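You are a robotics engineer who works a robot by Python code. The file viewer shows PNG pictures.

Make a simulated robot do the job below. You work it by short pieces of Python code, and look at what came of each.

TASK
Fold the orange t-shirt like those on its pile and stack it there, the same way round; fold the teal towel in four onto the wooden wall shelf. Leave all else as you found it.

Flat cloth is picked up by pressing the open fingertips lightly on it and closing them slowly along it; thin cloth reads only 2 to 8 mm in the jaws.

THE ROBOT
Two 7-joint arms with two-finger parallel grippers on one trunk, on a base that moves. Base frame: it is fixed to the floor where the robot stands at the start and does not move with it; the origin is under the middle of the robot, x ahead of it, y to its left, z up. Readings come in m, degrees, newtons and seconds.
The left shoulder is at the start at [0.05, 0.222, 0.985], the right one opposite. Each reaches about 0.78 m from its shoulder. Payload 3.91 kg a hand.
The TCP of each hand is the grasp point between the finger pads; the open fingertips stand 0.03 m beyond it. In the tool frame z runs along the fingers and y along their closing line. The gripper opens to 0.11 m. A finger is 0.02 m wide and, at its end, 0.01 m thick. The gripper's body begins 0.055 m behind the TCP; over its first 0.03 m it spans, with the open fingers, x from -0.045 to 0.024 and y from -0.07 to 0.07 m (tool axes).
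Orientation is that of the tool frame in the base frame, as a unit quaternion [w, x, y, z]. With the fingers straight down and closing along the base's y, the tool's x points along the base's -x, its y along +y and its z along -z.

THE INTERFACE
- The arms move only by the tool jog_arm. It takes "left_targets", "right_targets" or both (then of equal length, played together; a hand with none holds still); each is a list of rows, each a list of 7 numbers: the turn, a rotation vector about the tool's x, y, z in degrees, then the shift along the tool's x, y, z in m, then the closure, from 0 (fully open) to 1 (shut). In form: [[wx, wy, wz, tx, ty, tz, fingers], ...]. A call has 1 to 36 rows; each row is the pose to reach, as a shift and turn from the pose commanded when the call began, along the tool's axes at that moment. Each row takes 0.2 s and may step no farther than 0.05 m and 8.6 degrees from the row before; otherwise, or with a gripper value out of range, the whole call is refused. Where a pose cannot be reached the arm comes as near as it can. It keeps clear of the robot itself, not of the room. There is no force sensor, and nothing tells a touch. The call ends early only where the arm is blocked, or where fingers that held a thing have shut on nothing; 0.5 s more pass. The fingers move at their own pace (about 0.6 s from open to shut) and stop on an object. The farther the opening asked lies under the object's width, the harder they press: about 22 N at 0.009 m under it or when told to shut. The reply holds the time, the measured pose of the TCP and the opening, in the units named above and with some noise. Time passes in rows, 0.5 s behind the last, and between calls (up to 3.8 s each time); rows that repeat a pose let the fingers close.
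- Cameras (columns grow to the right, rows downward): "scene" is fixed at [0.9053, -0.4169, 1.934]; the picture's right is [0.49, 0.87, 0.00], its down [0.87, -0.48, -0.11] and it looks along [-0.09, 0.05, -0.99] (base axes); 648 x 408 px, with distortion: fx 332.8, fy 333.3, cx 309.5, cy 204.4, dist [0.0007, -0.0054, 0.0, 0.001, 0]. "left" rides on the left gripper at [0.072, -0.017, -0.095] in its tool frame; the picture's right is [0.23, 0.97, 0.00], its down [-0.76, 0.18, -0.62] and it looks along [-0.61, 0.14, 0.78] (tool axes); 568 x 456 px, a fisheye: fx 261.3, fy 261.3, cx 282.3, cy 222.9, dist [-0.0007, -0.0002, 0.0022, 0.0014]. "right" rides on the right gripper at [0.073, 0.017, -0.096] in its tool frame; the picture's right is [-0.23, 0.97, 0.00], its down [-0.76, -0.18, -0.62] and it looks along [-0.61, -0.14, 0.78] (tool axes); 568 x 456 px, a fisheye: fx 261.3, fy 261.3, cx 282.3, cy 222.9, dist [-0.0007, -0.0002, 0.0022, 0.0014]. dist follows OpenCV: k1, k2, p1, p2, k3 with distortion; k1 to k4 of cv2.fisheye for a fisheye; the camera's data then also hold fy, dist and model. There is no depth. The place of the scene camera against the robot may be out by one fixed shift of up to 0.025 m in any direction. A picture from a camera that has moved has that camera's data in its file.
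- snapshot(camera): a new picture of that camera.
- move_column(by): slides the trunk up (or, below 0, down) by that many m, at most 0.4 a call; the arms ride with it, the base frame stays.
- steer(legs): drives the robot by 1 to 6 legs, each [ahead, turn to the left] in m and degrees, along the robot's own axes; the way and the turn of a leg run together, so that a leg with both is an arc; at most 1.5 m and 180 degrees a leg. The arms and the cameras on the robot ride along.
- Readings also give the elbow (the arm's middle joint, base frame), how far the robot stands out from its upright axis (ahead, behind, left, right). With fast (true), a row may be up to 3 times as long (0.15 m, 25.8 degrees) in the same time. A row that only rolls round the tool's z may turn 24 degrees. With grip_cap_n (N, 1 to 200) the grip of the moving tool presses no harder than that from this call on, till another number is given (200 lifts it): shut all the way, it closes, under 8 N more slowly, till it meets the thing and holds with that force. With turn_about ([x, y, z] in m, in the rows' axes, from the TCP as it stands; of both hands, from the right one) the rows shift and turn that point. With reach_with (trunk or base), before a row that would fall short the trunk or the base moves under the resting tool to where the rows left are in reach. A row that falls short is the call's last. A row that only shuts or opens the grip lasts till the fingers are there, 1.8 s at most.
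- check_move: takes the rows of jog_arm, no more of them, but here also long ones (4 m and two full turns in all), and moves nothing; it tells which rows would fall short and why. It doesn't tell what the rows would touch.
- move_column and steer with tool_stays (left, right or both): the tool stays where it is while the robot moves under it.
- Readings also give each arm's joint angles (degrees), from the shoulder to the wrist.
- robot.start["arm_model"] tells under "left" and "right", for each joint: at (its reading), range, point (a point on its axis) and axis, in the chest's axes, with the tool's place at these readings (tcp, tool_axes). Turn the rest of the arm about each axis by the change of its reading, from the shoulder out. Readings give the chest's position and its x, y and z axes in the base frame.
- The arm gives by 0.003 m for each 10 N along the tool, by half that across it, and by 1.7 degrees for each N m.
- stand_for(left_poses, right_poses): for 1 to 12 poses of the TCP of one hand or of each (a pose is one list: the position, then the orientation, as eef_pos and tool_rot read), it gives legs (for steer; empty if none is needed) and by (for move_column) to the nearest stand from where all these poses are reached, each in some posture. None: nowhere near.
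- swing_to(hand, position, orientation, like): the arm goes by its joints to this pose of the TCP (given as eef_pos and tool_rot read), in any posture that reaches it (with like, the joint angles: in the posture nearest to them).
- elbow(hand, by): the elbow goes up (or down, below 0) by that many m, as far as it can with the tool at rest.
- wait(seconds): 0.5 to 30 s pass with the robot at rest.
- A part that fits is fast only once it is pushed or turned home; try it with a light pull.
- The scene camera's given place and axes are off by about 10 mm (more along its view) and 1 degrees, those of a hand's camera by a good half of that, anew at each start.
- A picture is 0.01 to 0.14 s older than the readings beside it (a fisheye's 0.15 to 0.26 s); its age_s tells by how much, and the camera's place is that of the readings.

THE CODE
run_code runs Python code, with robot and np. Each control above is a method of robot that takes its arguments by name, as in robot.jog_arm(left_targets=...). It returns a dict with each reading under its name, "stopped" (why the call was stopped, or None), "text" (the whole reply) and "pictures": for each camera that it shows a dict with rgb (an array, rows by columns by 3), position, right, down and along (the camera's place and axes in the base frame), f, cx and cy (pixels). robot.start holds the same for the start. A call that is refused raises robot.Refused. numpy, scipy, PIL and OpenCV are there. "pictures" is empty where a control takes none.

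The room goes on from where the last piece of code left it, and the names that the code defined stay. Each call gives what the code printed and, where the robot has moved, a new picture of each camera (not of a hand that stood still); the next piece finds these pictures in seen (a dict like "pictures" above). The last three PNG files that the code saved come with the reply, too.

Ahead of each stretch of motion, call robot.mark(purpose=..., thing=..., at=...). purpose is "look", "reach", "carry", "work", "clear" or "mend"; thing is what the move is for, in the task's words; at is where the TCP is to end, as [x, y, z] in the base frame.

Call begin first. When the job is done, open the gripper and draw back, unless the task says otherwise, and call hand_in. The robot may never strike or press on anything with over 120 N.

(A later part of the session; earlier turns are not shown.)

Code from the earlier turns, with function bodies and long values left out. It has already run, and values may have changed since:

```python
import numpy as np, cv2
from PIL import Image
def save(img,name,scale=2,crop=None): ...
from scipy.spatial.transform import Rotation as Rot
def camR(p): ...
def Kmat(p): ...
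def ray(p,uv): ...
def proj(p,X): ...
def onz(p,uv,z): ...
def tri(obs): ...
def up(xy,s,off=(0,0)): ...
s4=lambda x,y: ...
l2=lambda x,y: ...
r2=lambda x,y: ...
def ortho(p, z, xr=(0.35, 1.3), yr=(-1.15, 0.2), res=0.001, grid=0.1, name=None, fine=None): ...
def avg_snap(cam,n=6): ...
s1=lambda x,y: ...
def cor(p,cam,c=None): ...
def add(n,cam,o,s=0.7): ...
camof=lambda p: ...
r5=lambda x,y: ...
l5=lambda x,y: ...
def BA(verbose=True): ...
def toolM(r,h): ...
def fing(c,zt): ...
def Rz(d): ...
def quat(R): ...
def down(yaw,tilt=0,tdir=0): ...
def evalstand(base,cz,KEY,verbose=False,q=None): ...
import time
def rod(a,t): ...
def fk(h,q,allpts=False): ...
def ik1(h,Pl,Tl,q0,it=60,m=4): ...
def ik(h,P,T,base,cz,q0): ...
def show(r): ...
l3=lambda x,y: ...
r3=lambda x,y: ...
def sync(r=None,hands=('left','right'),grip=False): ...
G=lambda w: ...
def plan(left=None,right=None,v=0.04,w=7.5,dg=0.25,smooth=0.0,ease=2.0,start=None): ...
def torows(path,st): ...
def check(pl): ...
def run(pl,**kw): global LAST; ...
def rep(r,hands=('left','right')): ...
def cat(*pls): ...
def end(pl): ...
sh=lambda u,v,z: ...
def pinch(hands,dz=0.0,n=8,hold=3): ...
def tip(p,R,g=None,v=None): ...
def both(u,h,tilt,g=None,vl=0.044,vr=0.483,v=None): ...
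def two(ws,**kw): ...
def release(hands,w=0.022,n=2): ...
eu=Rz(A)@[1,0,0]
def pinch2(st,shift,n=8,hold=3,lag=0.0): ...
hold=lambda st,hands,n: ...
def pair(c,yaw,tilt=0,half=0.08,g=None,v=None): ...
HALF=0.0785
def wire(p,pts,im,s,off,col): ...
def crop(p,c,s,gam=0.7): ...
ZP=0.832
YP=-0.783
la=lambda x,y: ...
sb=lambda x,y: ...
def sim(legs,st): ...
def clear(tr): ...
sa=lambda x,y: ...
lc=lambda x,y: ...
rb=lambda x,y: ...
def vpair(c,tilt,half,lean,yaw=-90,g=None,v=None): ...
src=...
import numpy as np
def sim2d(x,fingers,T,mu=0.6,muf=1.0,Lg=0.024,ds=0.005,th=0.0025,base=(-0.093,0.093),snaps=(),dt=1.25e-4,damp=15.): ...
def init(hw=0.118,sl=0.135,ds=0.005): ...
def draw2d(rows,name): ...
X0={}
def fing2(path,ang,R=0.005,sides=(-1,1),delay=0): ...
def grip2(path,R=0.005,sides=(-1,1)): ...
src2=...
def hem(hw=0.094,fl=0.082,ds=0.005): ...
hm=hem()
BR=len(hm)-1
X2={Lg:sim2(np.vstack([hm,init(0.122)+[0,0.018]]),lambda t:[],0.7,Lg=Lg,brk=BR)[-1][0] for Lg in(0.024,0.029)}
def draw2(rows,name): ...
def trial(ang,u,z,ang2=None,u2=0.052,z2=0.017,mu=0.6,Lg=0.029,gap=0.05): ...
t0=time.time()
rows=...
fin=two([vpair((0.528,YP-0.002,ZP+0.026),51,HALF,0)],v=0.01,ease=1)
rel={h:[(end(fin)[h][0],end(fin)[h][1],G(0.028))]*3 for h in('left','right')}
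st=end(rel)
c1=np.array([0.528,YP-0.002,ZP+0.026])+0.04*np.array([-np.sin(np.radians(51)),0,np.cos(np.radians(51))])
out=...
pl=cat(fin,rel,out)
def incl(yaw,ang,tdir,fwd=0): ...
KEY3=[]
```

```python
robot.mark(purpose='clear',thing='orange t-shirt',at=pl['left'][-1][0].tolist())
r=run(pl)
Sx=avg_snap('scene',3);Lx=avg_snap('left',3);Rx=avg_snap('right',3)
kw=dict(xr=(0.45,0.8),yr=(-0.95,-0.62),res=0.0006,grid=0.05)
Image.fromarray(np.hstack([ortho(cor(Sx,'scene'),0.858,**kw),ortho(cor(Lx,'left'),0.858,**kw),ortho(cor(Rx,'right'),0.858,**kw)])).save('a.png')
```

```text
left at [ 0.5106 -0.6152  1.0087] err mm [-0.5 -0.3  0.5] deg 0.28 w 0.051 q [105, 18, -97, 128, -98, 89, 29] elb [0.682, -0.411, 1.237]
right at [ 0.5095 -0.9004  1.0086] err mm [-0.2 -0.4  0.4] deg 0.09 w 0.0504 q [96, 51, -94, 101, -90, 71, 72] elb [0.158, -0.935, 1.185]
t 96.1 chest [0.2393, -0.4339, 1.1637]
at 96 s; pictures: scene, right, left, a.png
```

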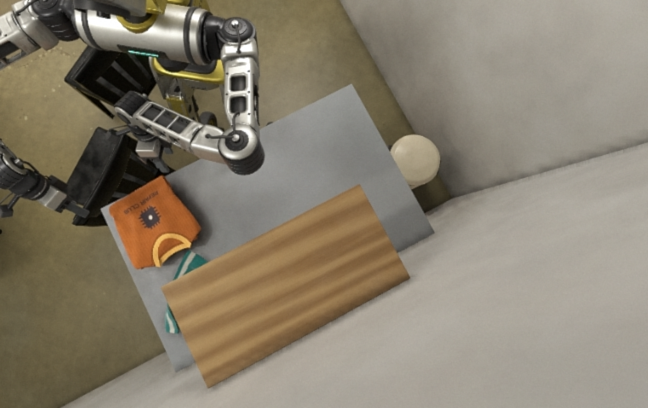

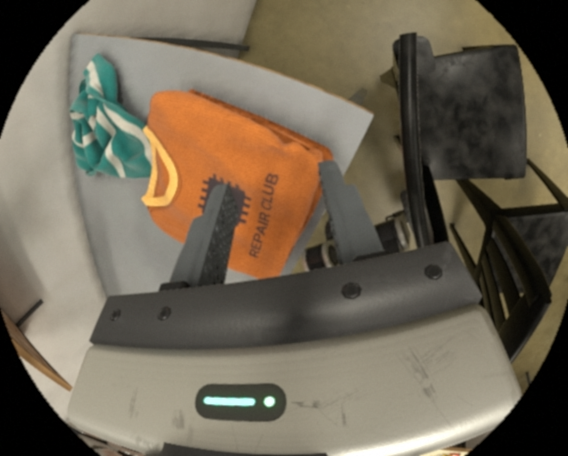

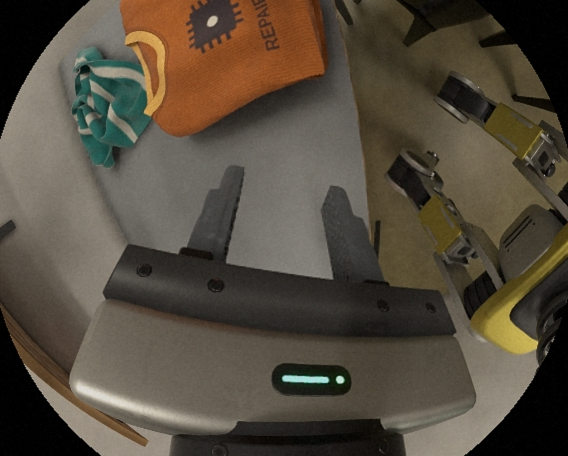

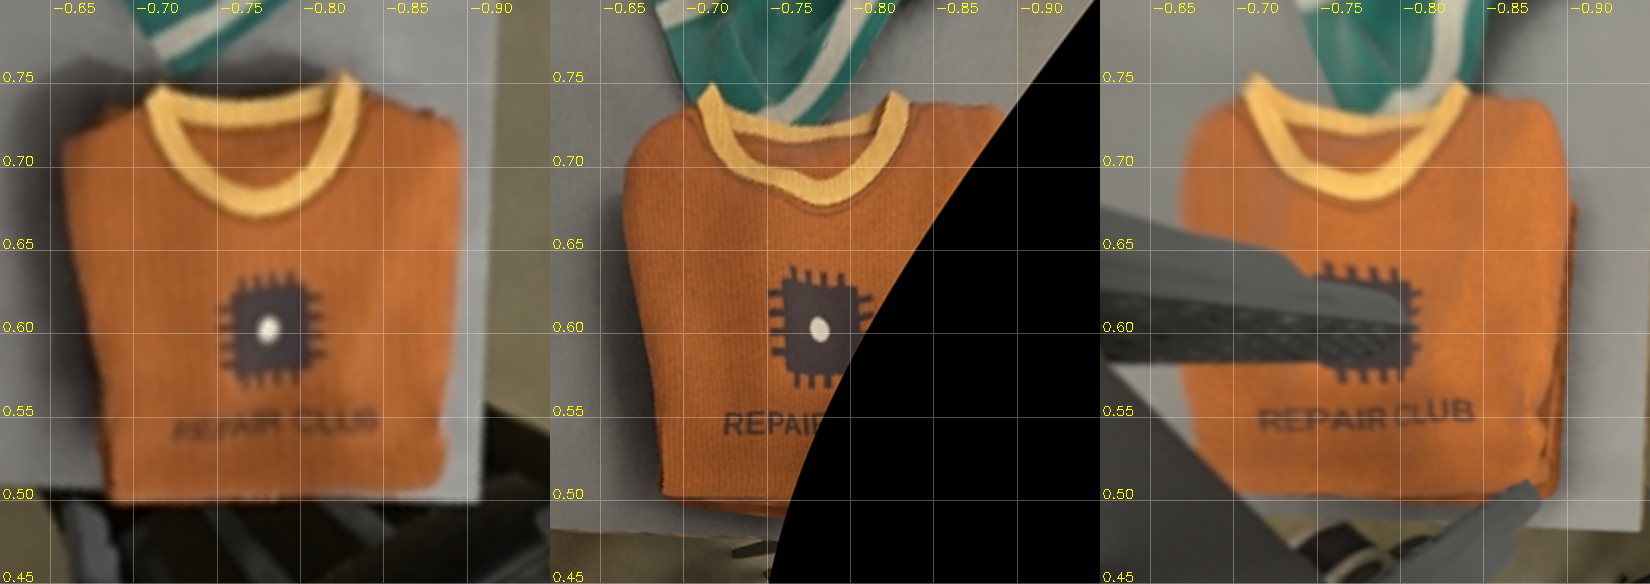

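```python
robot.mark(purpose='mend',thing='orange t-shirt',at=[0.675,-0.66,0.87])
r=robot.steer(legs=[[0.07,17]]);LAST=r;show(r);sync(r)
YC=-0.7775;XT=0.678
RLt=down(184,38,-86);RRt=down(-2,38,88)
def tuck(ul,ur,z,g=None,v=None,RL_=None,RR_=None,x=XT):
    return tip((x,YC+ul,z),RLt if RL_ is None else RL_,g,v),tip((x,YC-ur,z),RRt if RR_ is None else RR_,g,v)
pre=two([tuck(0.135,0.135,0.895,G(0.056))],v=0.035,w=7)
c=check(pre)
if 'every row' in c['text']:
    r=run(pre)
    Sx=avg_snap('scene',3);Lx=avg_snap('left',3);Rx=avg_snap('right',3)
    Image.fromarray(crop(Rx,(0,0,568,300),2.5,0.9)).save('b.png')
    Image.fromarray(crop(Lx,(0,0,568,300),2.5,0.8)).save('c.png')
```

```text
stopped None
clock 97.7
left_eef_pos [0.6125, -0.5639, 1.0082]
left_tool_rot [0.106, -0.613, 0.771, -0.138]
left_grip_width 0.051
left_joint angles [105.0, 18.3, -97.2, 128.0, -97.9, 88.7, 28.9]
left_elbow [0.717, -0.319, 1.236]
right_eef_pos [0.6936, -0.8372, 1.0085]
right_tool_rot [-0.108, 0.916, -0.362, 0.136]
right_grip_width 0.0504
right_joint angles [96.3, 51.0, -93.9, 101.0, -90.0, 70.5, 71.6]
right_elbow [0.367, -0.973, 1.184]
robot x, y, heading [0.2992, -0.4684, -22.3]
stands out [0.56, 0.29, 0.36, 0.5]
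chest position [0.3, -0.4694, 1.1637]
trunk travel left (down, up) [-0.406, 0.077]
check 13 rows: every row is in reach
left at [ 0.6772 -0.6238  0.919 ] err mm [0.5 0.3 0.4] deg 0.44 w 0.057 q [96, 32, -116, 117, -119, 33, -54] elb [0.726, -0.248, 1.182]
right at [ 0.6775 -0.9314  0.9191] err mm [ 0.1 -0.4  0.5] deg 0.09 w 0.0564 q [78, 42, -85, 48, -58, 91, -16] elb [0.405, -0.952, 1.115]
t 100.9 chest [0.3, -0.4697, 1.1635]
at 101 s; pictures: scene, right, left, b.png, c.png
```

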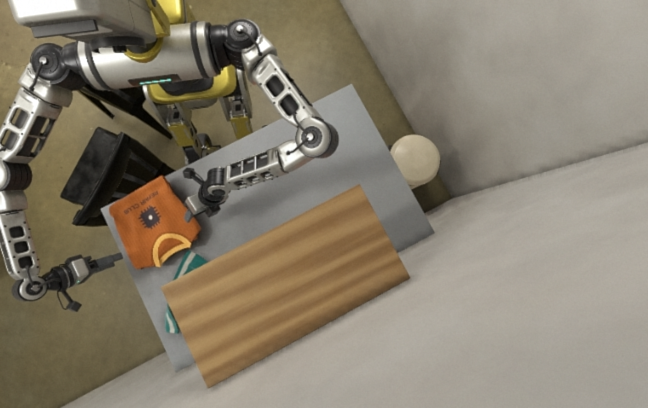

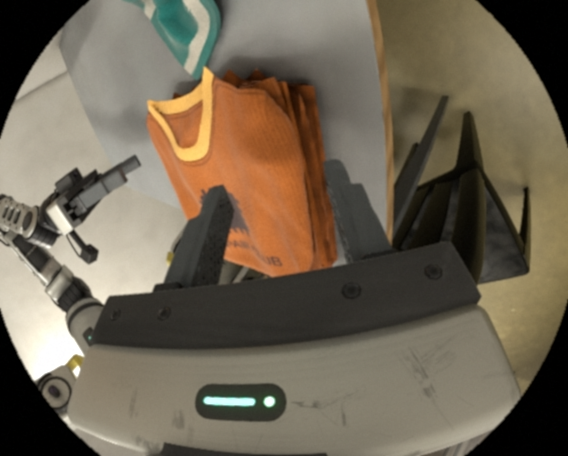

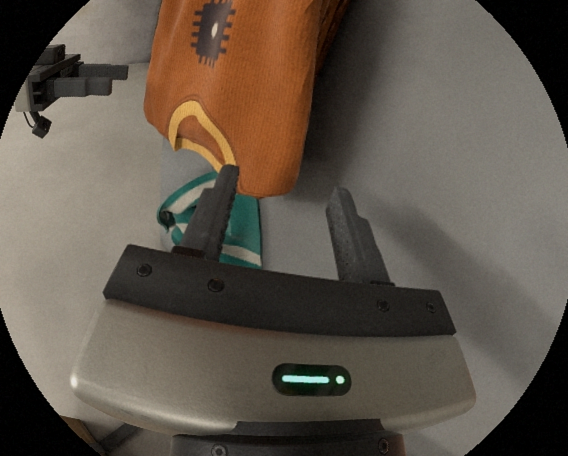

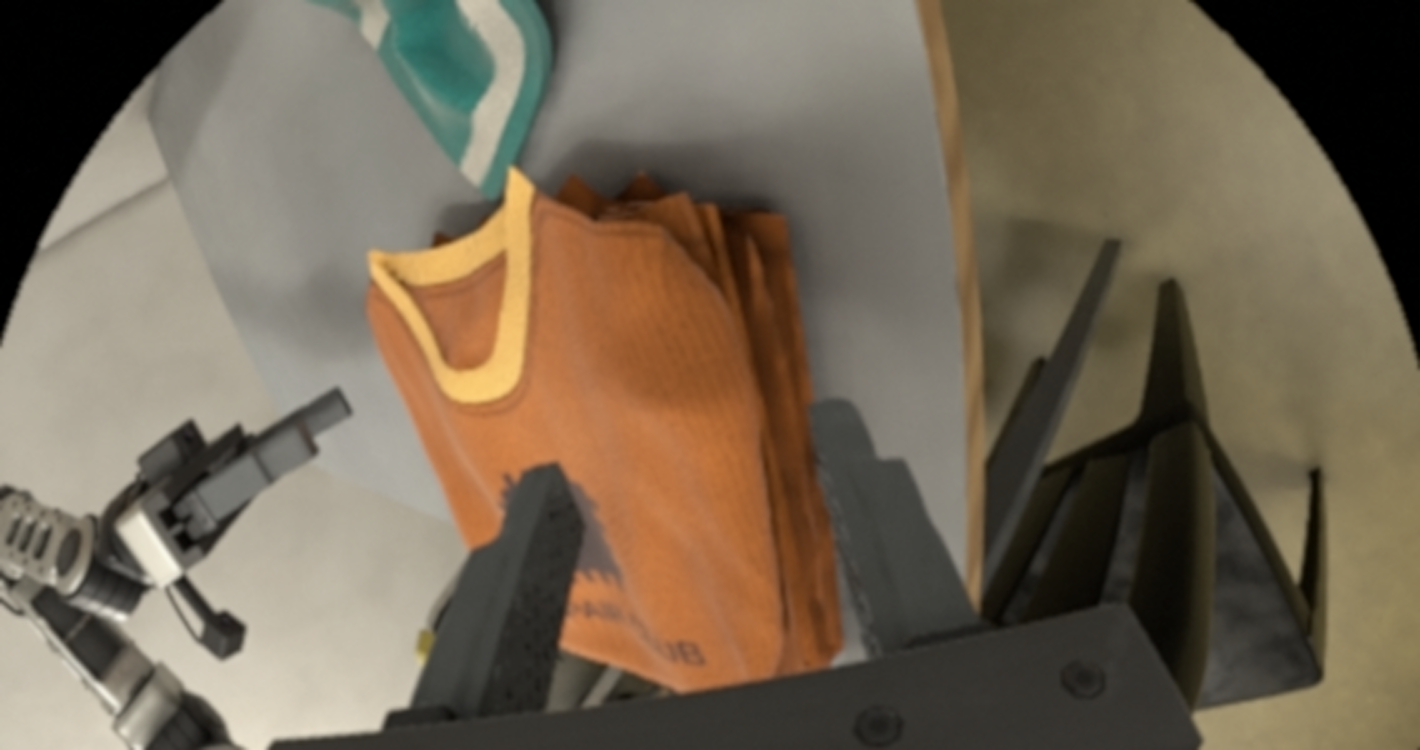

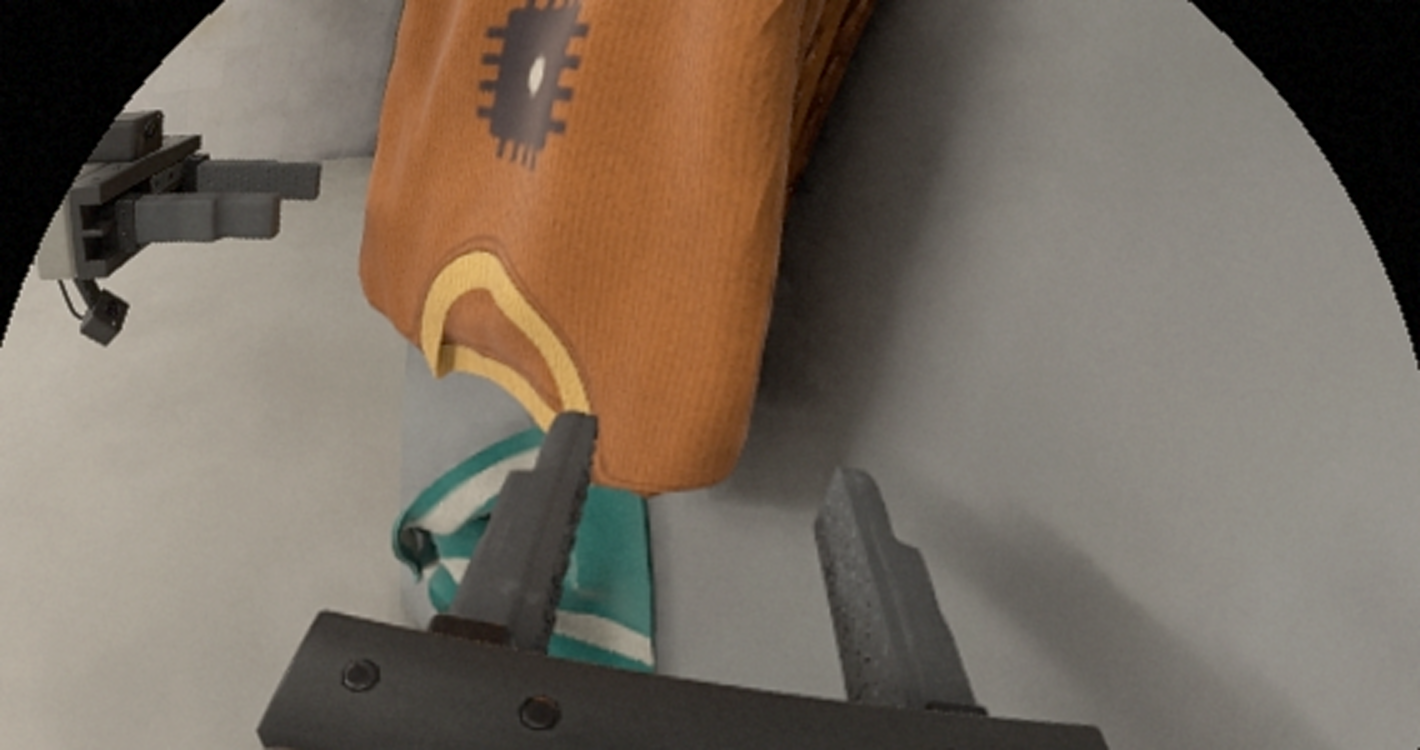

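```python
def section(p,x,yr=(-0.94,-0.62),zr=(0.79,0.91),res=0.00025):
    ys=np.arange(yr[1],yr[0],-res);zs=np.arange(zr[1],zr[0],-res);Zg,Y=np.meshgrid(zs,ys,indexing='ij')
    uv=proj(p,np.stack([np.full_like(Y,x),Y,Zg],-1)).astype(np.float32)
    im=cv2.remap(np.ascontiguousarray(p['rgb']),uv[...,0],uv[...,1],cv2.INTER_CUBIC);ov=im.copy()
    for z in np.arange(0.80,zr[1],0.02):
        r_=int(round((zr[1]-z)/res));cv2.line(ov,(0,r_),(im.shape[1],r_),(255,255,255),1)
        for t in(im,ov):cv2.putText(t,'%.2f'%z,(2,r_-2),0,0.45,(255,255,0),1)
    for y in np.arange(np.ceil(yr[0]/0.02)*0.02,yr[1],0.02):
        c_=int(round((yr[1]-y)/res));cv2.line(ov,(c_,0),(c_,im.shape[0]),(255,255,255),1)
        for t in(im,ov):cv2.putText(t,'%.2f'%y,(c_+2,12),0,0.45,(255,255,0),1)
    return cv2.addWeighted(im,0.65,ov,0.35,0)
Image.fromarray(np.vstack([section(cor(Sx,'scene'),XT),section(cor(Lx,'left'),XT),section(cor(Rx,'right'),XT)])).save('a.png')
print(cor(Lx,'left')['position'],cor(Rx,'right')['position'])
```

```text
[ 0.594  -0.5823  1.0131] [ 0.7472 -1.0102  0.9828]
at 101 s; pictures: a.png
```

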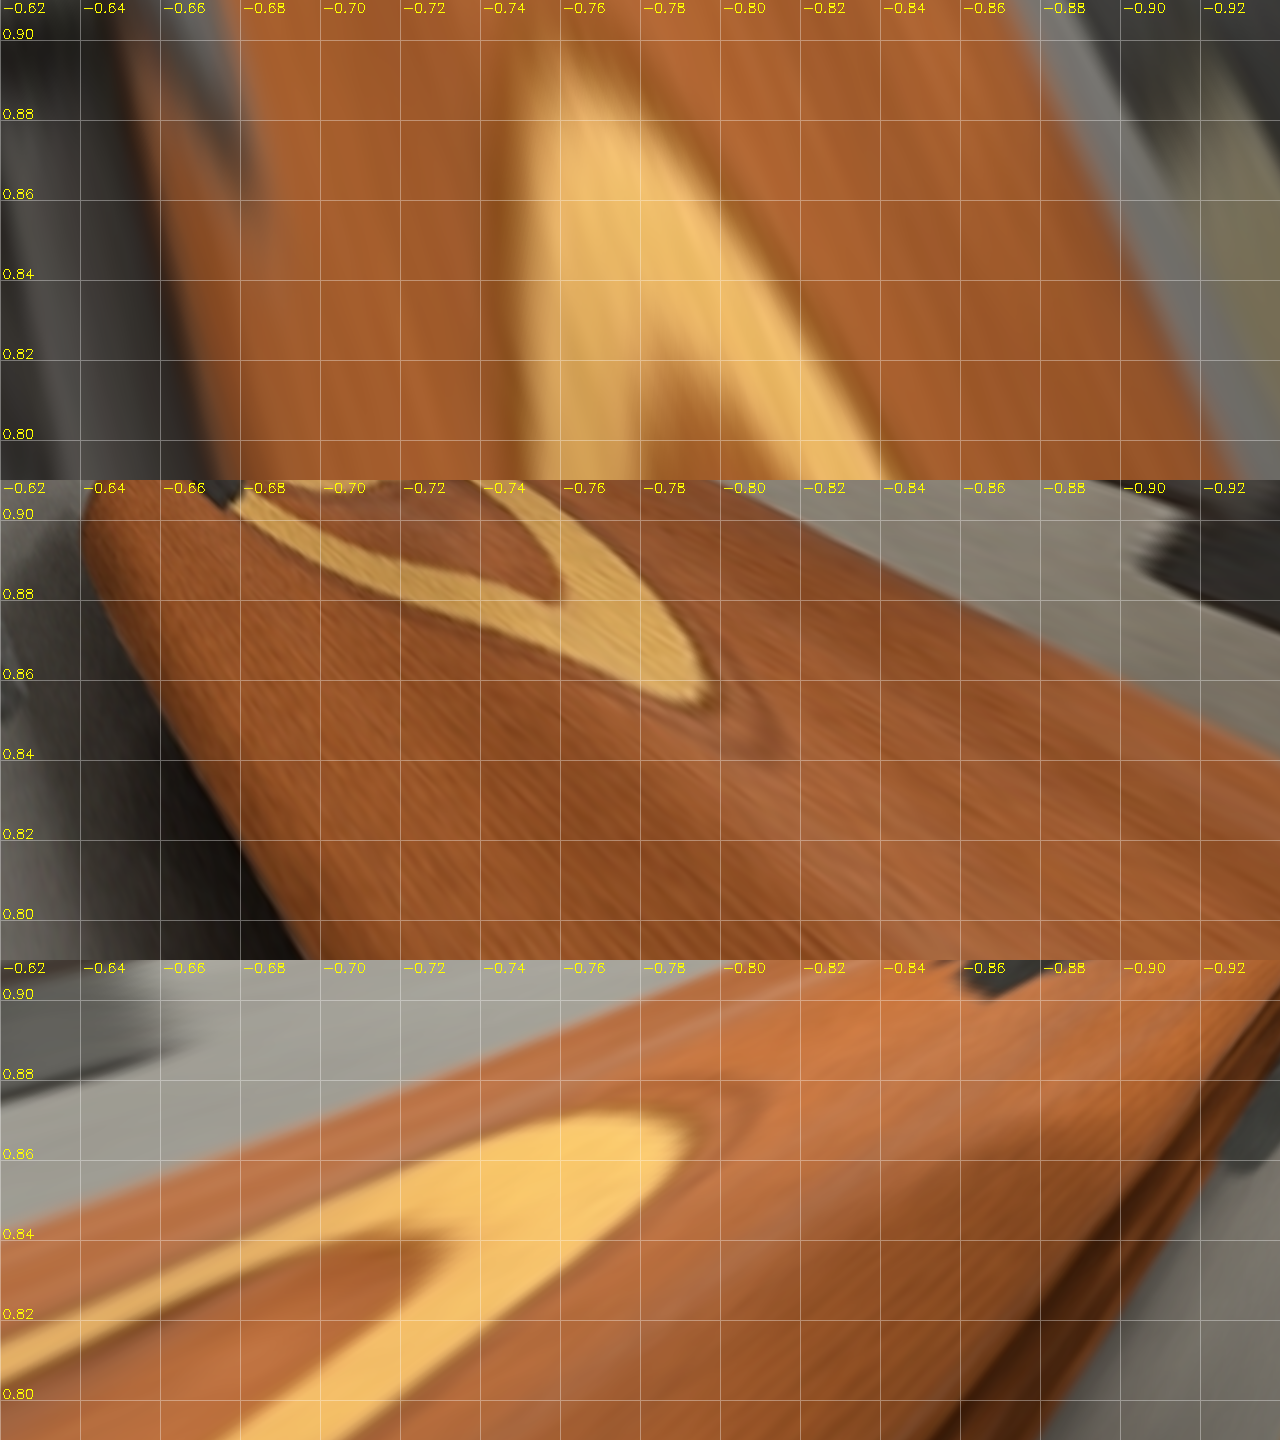

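```python
UL,UR=0.0935,0.097
robot.mark(purpose='mend',thing='orange t-shirt',at=tuck(UL,UR,0.8455)[0][0].tolist())
dn=two([tuck(UL,UR,0.8455,G(0.052))],v=0.018,ease=1.5)
st=end(dn)
pl=cat(dn,pinch2(st,{'left':0*eu,'right':0*eu},n=6,hold=2))
r=run(pl)
Sx=avg_snap('scene',3);Image.fromarray(crop(Sx,(60,150,240,310),6,1)).save('a.png')
```

```text
left at [ 0.6764 -0.6655  0.8699] err mm [-0.3  0.1  0.8] deg 0.24 w 0.0084 q [88, 23, -116, 106, -126, 32, -50] elb [0.727, -0.295, 1.144]
right at [ 0.6783 -0.8912  0.8725] err mm [0.9 1.8 3.4] deg 0.58 w 0.0072 q [72, 42, -85, 55, -58, 83, -14] elb [0.401, -0.949, 1.092]
t 110.0 chest [0.2997, -0.4691, 1.1643]
at 110 s; pictures: scene, right, left, a.png
```

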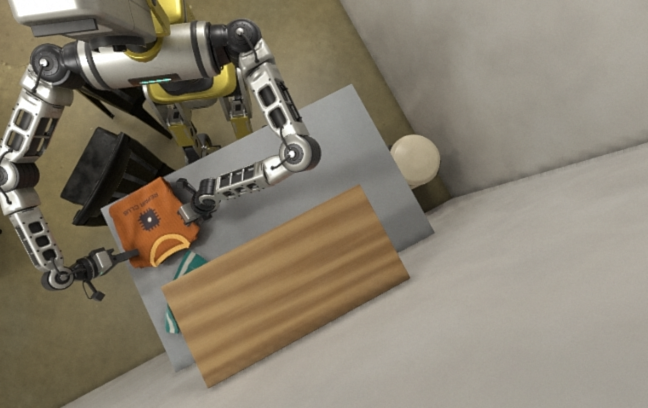

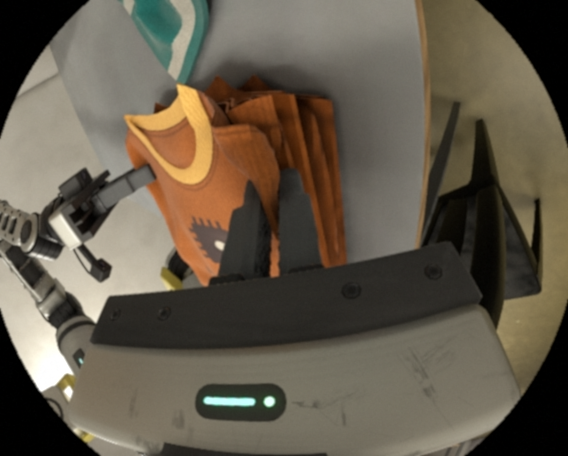

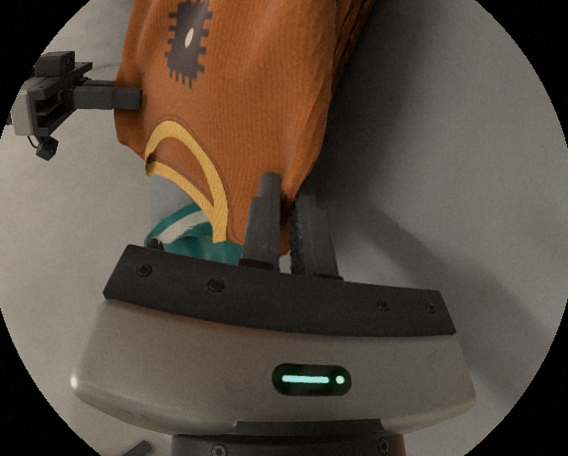

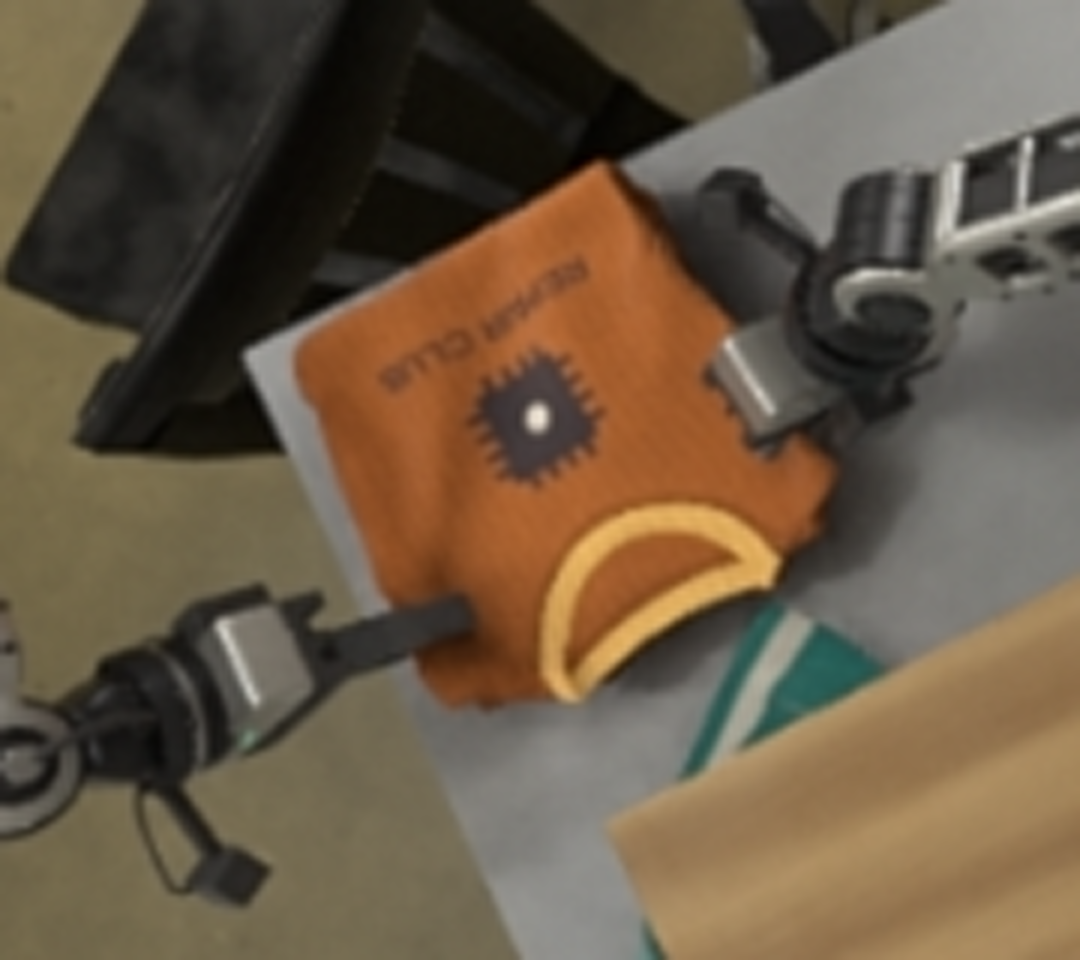

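```python
pl=two([tuck(UL-0.006,UR-0.006,0.862),tuck(UL-0.047,UR-0.045,0.858)],v=0.008,smooth=0.5,ease=1)
c=check(pl)
robot.mark(purpose='mend',thing='orange t-shirt',at=pl['left'][-1][0].tolist())
r=run(pl)
Sx=avg_snap('scene',3);Lx=avg_snap('left',3);Rx=avg_snap('right',3)
Image.fromarray(crop(Sx,(60,150,240,310),5,1)).save('a.png')
Image.fromarray(crop(Rx,(80,20,420,300),3.5,0.9)).save('b.png')
Image.fromarray(crop(Lx,(60,0,420,280),3.5,0.8)).save('c.png')
```

```text
check 9 rows: every row is in reach
left at [ 0.6768 -0.7118  0.8814] err mm [ 0.1  0.8 -0.2] deg 0.24 w 0.0042 q [89, 15, -115, 98, -119, 32, -53] elb [0.723, -0.339, 1.152]
right at [ 0.6779 -0.8482  0.8819] err mm [ 0.5 -0.2  0.3] deg 0.24 w 0.0069 q [73, 44, -88, 67, -59, 77, -6] elb [0.394, -0.954, 1.101]
t 112.3 chest [0.3, -0.4694, 1.1657]
at 113 s; pictures: scene, right, left, a.png, b.png, c.png
```

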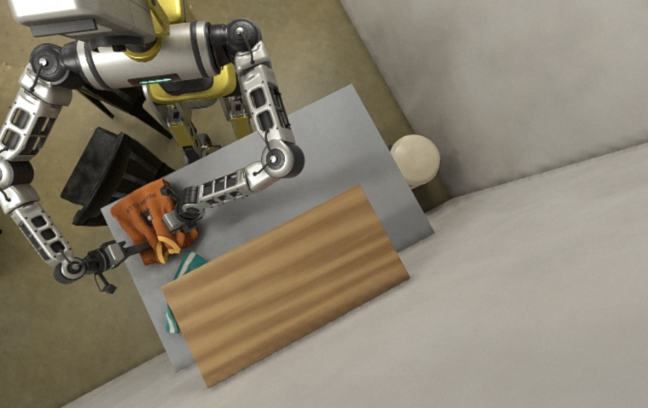

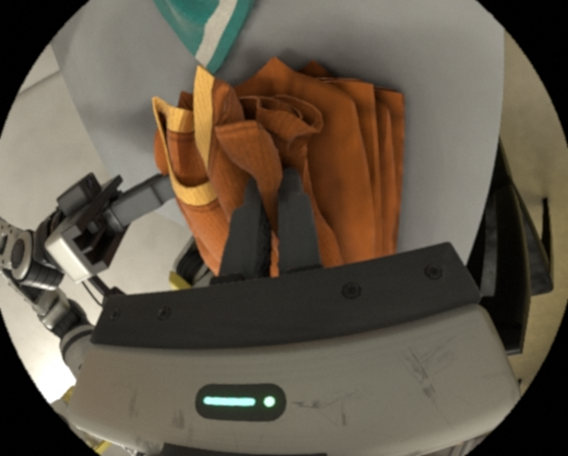

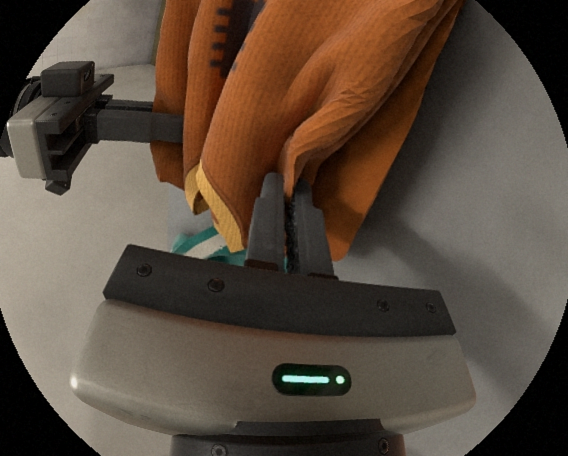

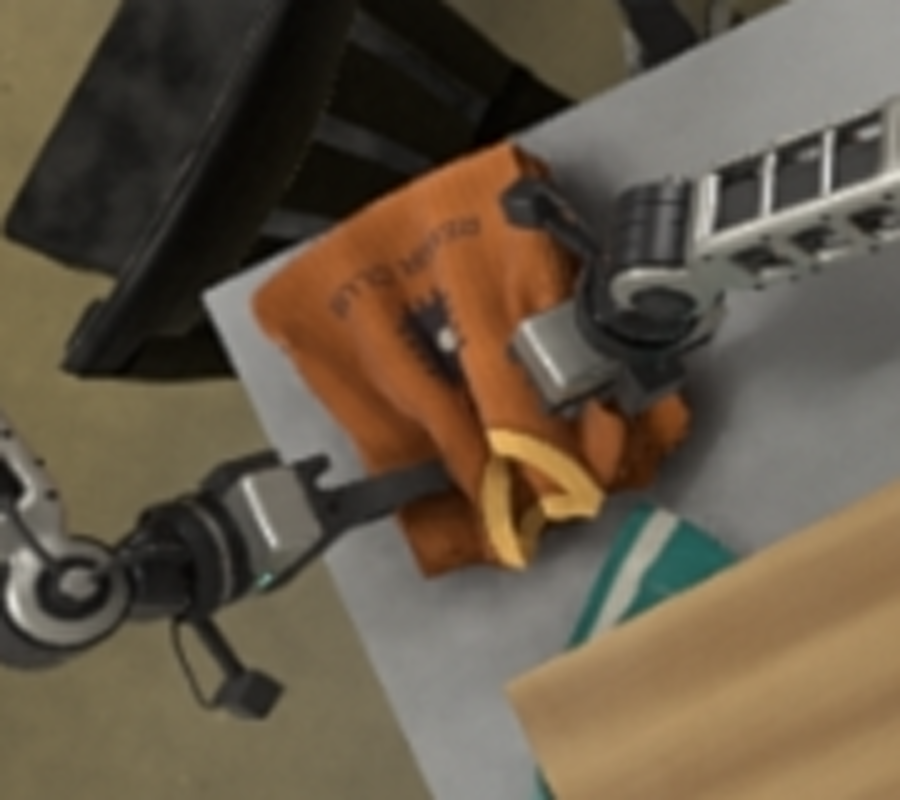

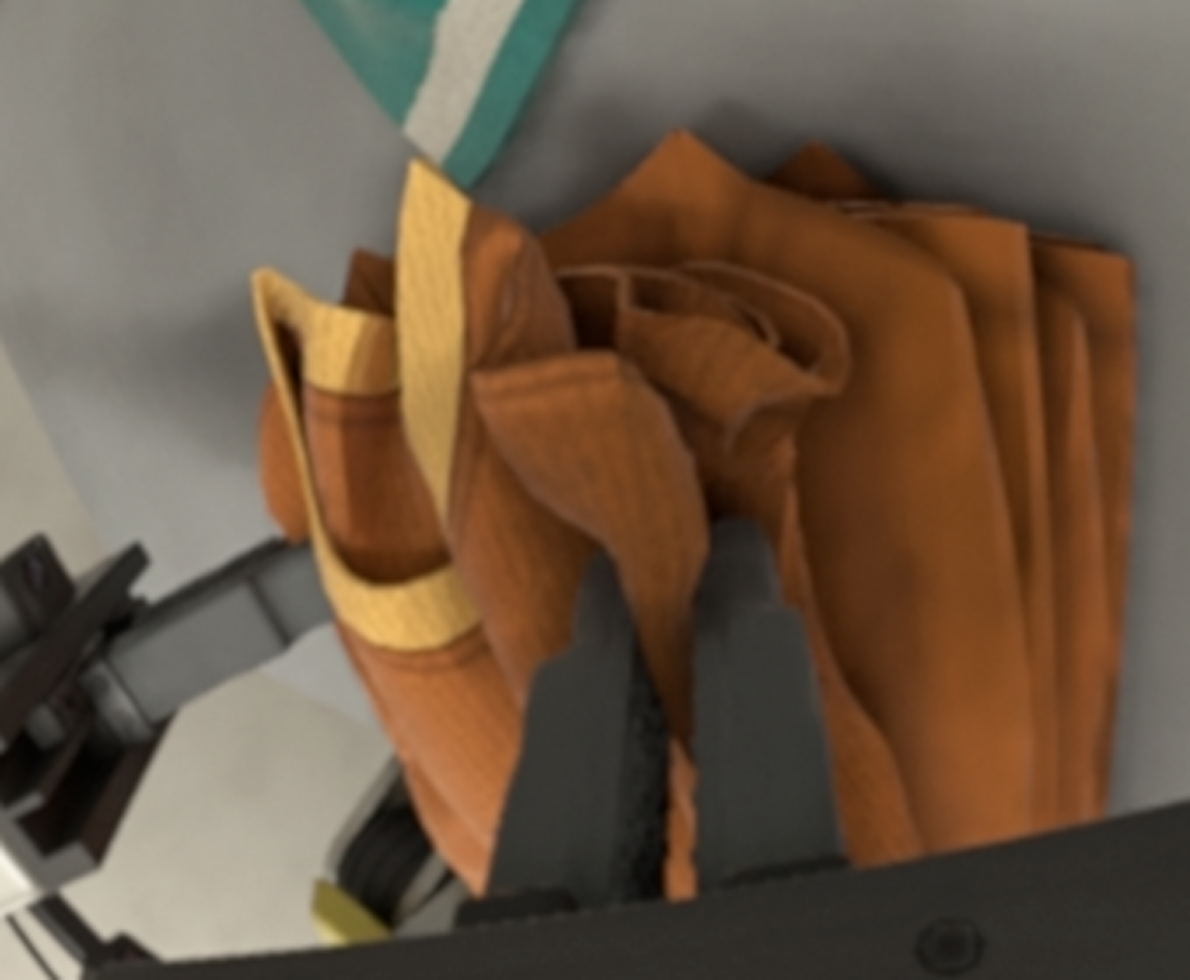

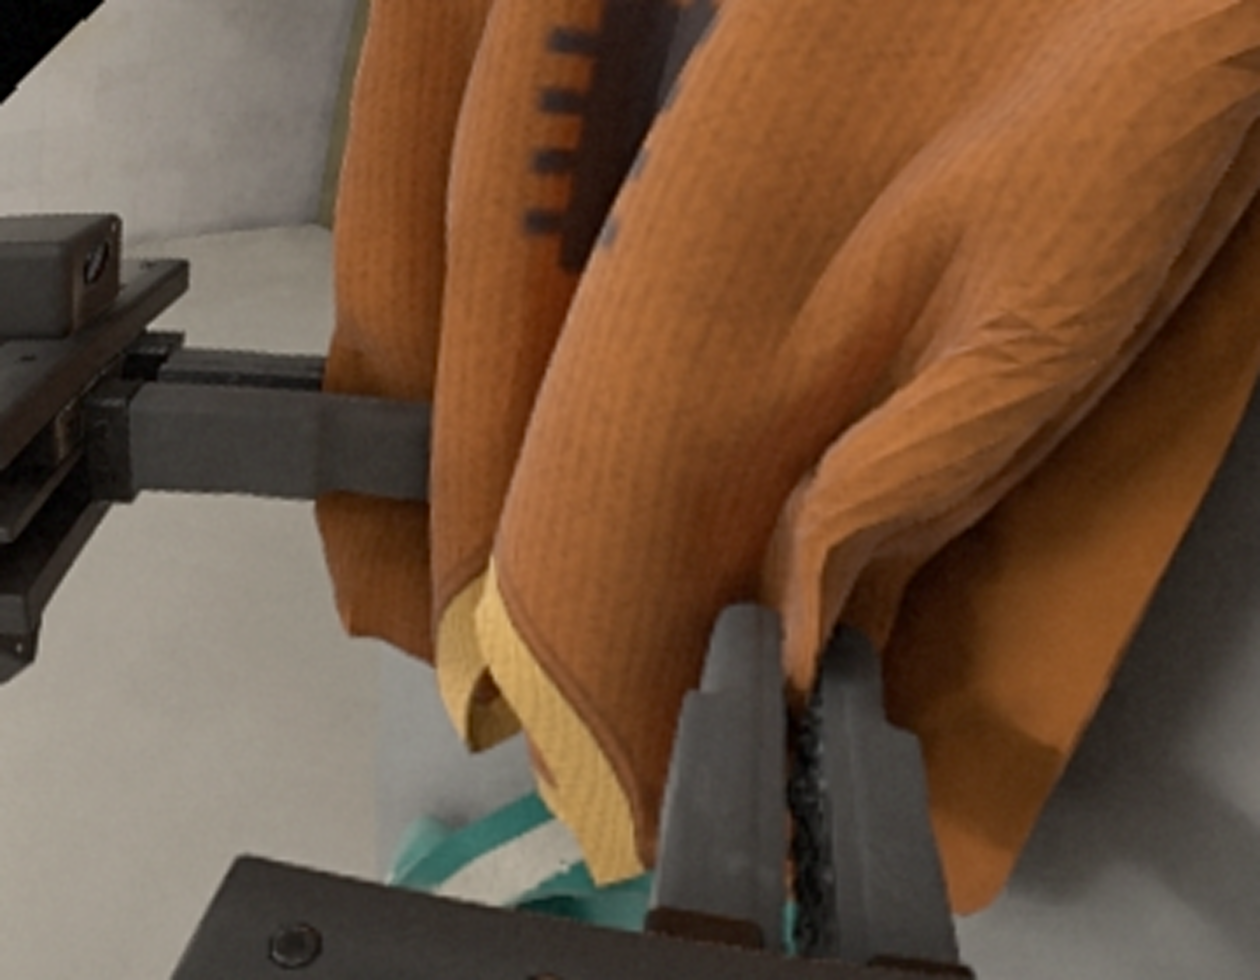

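```python
o1=two([tuck(UL-0.044,UR-0.042,0.865,G(0.028))],v=0.01,dg=0.12,ease=0)
o1=cat(o1,hold(end(o1),('left','right'),1))
o2=two([tuck(UL+0.0,UR+0.0,0.905,G(0.04),v=0.018),tuck(0.14,0.14,0.925,G(0.05))],v=0.03,smooth=0.5,ease=1.5,start=end(o1))
pl=cat(o1,o2);c=check(pl)
robot.mark(purpose='clear',thing='orange t-shirt',at=pl['left'][-1][0].tolist())
r=run(pl)
Sx=avg_snap('scene',3);Lx=avg_snap('left',3);Rx=avg_snap('right',3)
ortho(cor(Sx,'scene'),0.862,name='a.png',xr=(0.45,0.8),yr=(-0.95,-0.62),res=0.0004,grid=0.05)
Image.fromarray(crop(Rx,(80,20,420,300),3.5,0.9)).save('b.png')
Image.fromarray(crop(Lx,(60,0,420,280),3.5,0.8)).save('c.png')
```

```text
check 11 rows: every row is in reach
left at [ 0.6762 -0.6185  0.9489] err mm [-0.5  0.6  0.3] deg 0.32 w 0.051 q [101, 34, -116, 120, -114, 34, -55] elb [0.722, -0.238, 1.204]
right at [ 0.6779 -0.9355  0.949 ] err mm [0.5 0.5 0.4] deg 0.24 w 0.0489 q [81, 43, -85, 50, -57, 94, -15] elb [0.4031, -0.955, 1.129]
t 118.0 chest [0.3001, -0.4696, 1.1649]
at 118 s; pictures: scene, right, left, a.png, b.png, c.png
```

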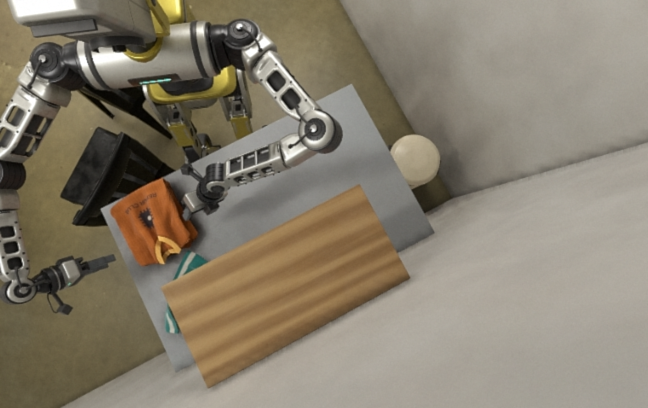

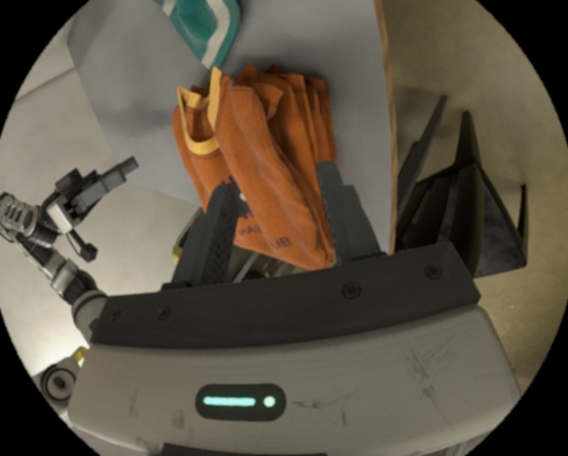

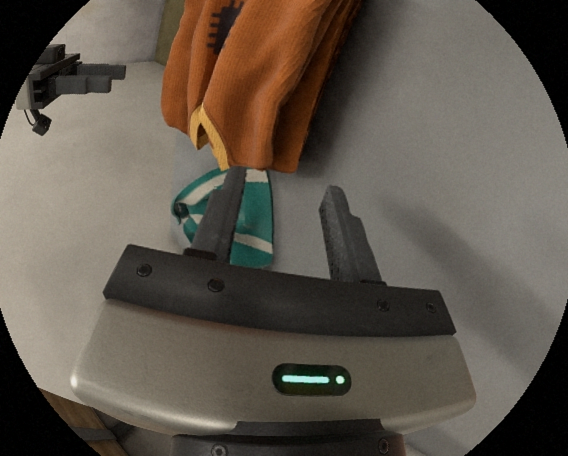

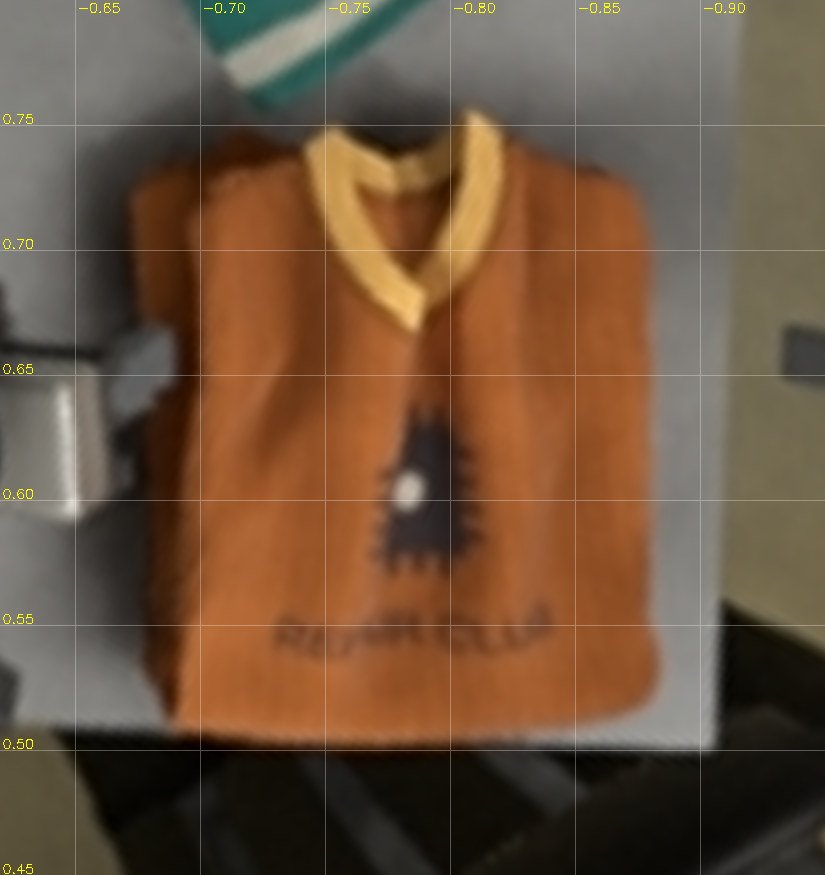

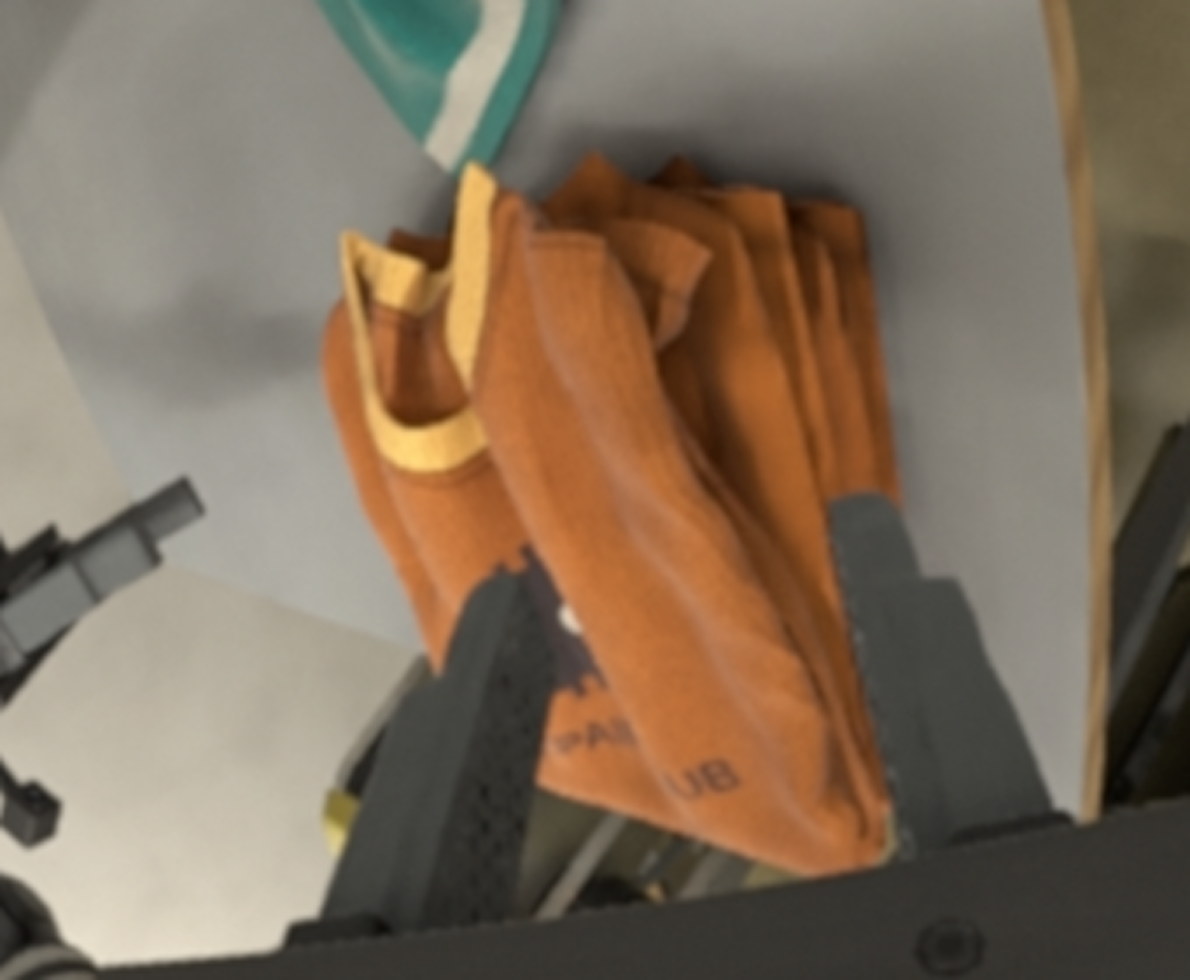

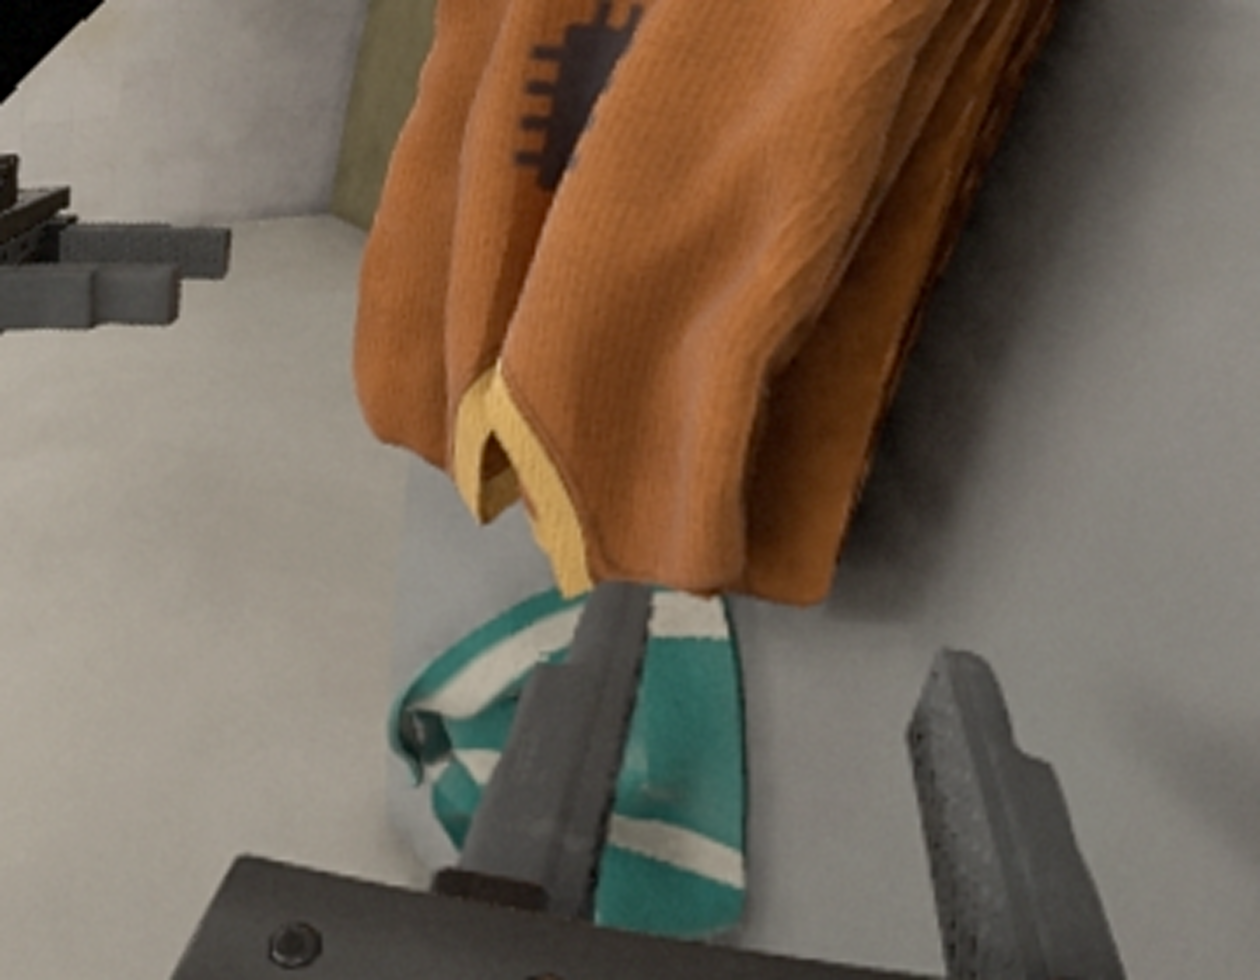

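```python
Lc=cor(Lx,'left');Sc=cor(Sx,'scene');Rc=cor(Rx,'right')
rb=lambda x,y:(Rc,up((x,y),3.5,(80,20)));lc=lambda x,y:(Lc,up((x,y),3.5,(60,0)))
so=lambda c,r_,z=0.862:(Sc,proj(Sc,[0.8-r_*0.0004,-0.62-c*0.0004,z]))
for n,o in {'tipL':[so(335,125),rb(347,230),lc(565,598)],'tipR':[so(470,108),rb(470,162),lc(483,527)],'hem corner R':[rb(713,255)],'logo':[so(407,492),rb(572,618)]}.items():
    if len(o)>1: print(n,*tri(o))
    else: print(n,[onz(o[0][0],o[0][1],z) for z in(0.845,0.855)])
Image.fromarray(np.vstack([section(p,x,zr=(0.81,0.92)) for x in(0.70,) for p in(Sc,Lc,Rc)])).save('a.png')
```

```text
tipL [ 0.7508 -0.7535  0.8633] [0.0006, 0.001, 0.0005]
tipR [ 0.7557 -0.811   0.8542] [0.0, 0.0006, 0.0006]
hem corner R [array([ 0.716 , -0.8732,  0.845 ]), array([ 0.7179, -0.8816,  0.855 ])]
logo [ 0.604  -0.7833  0.8585] [0.0018, 0.0018]
at 118 s; pictures: a.png
```

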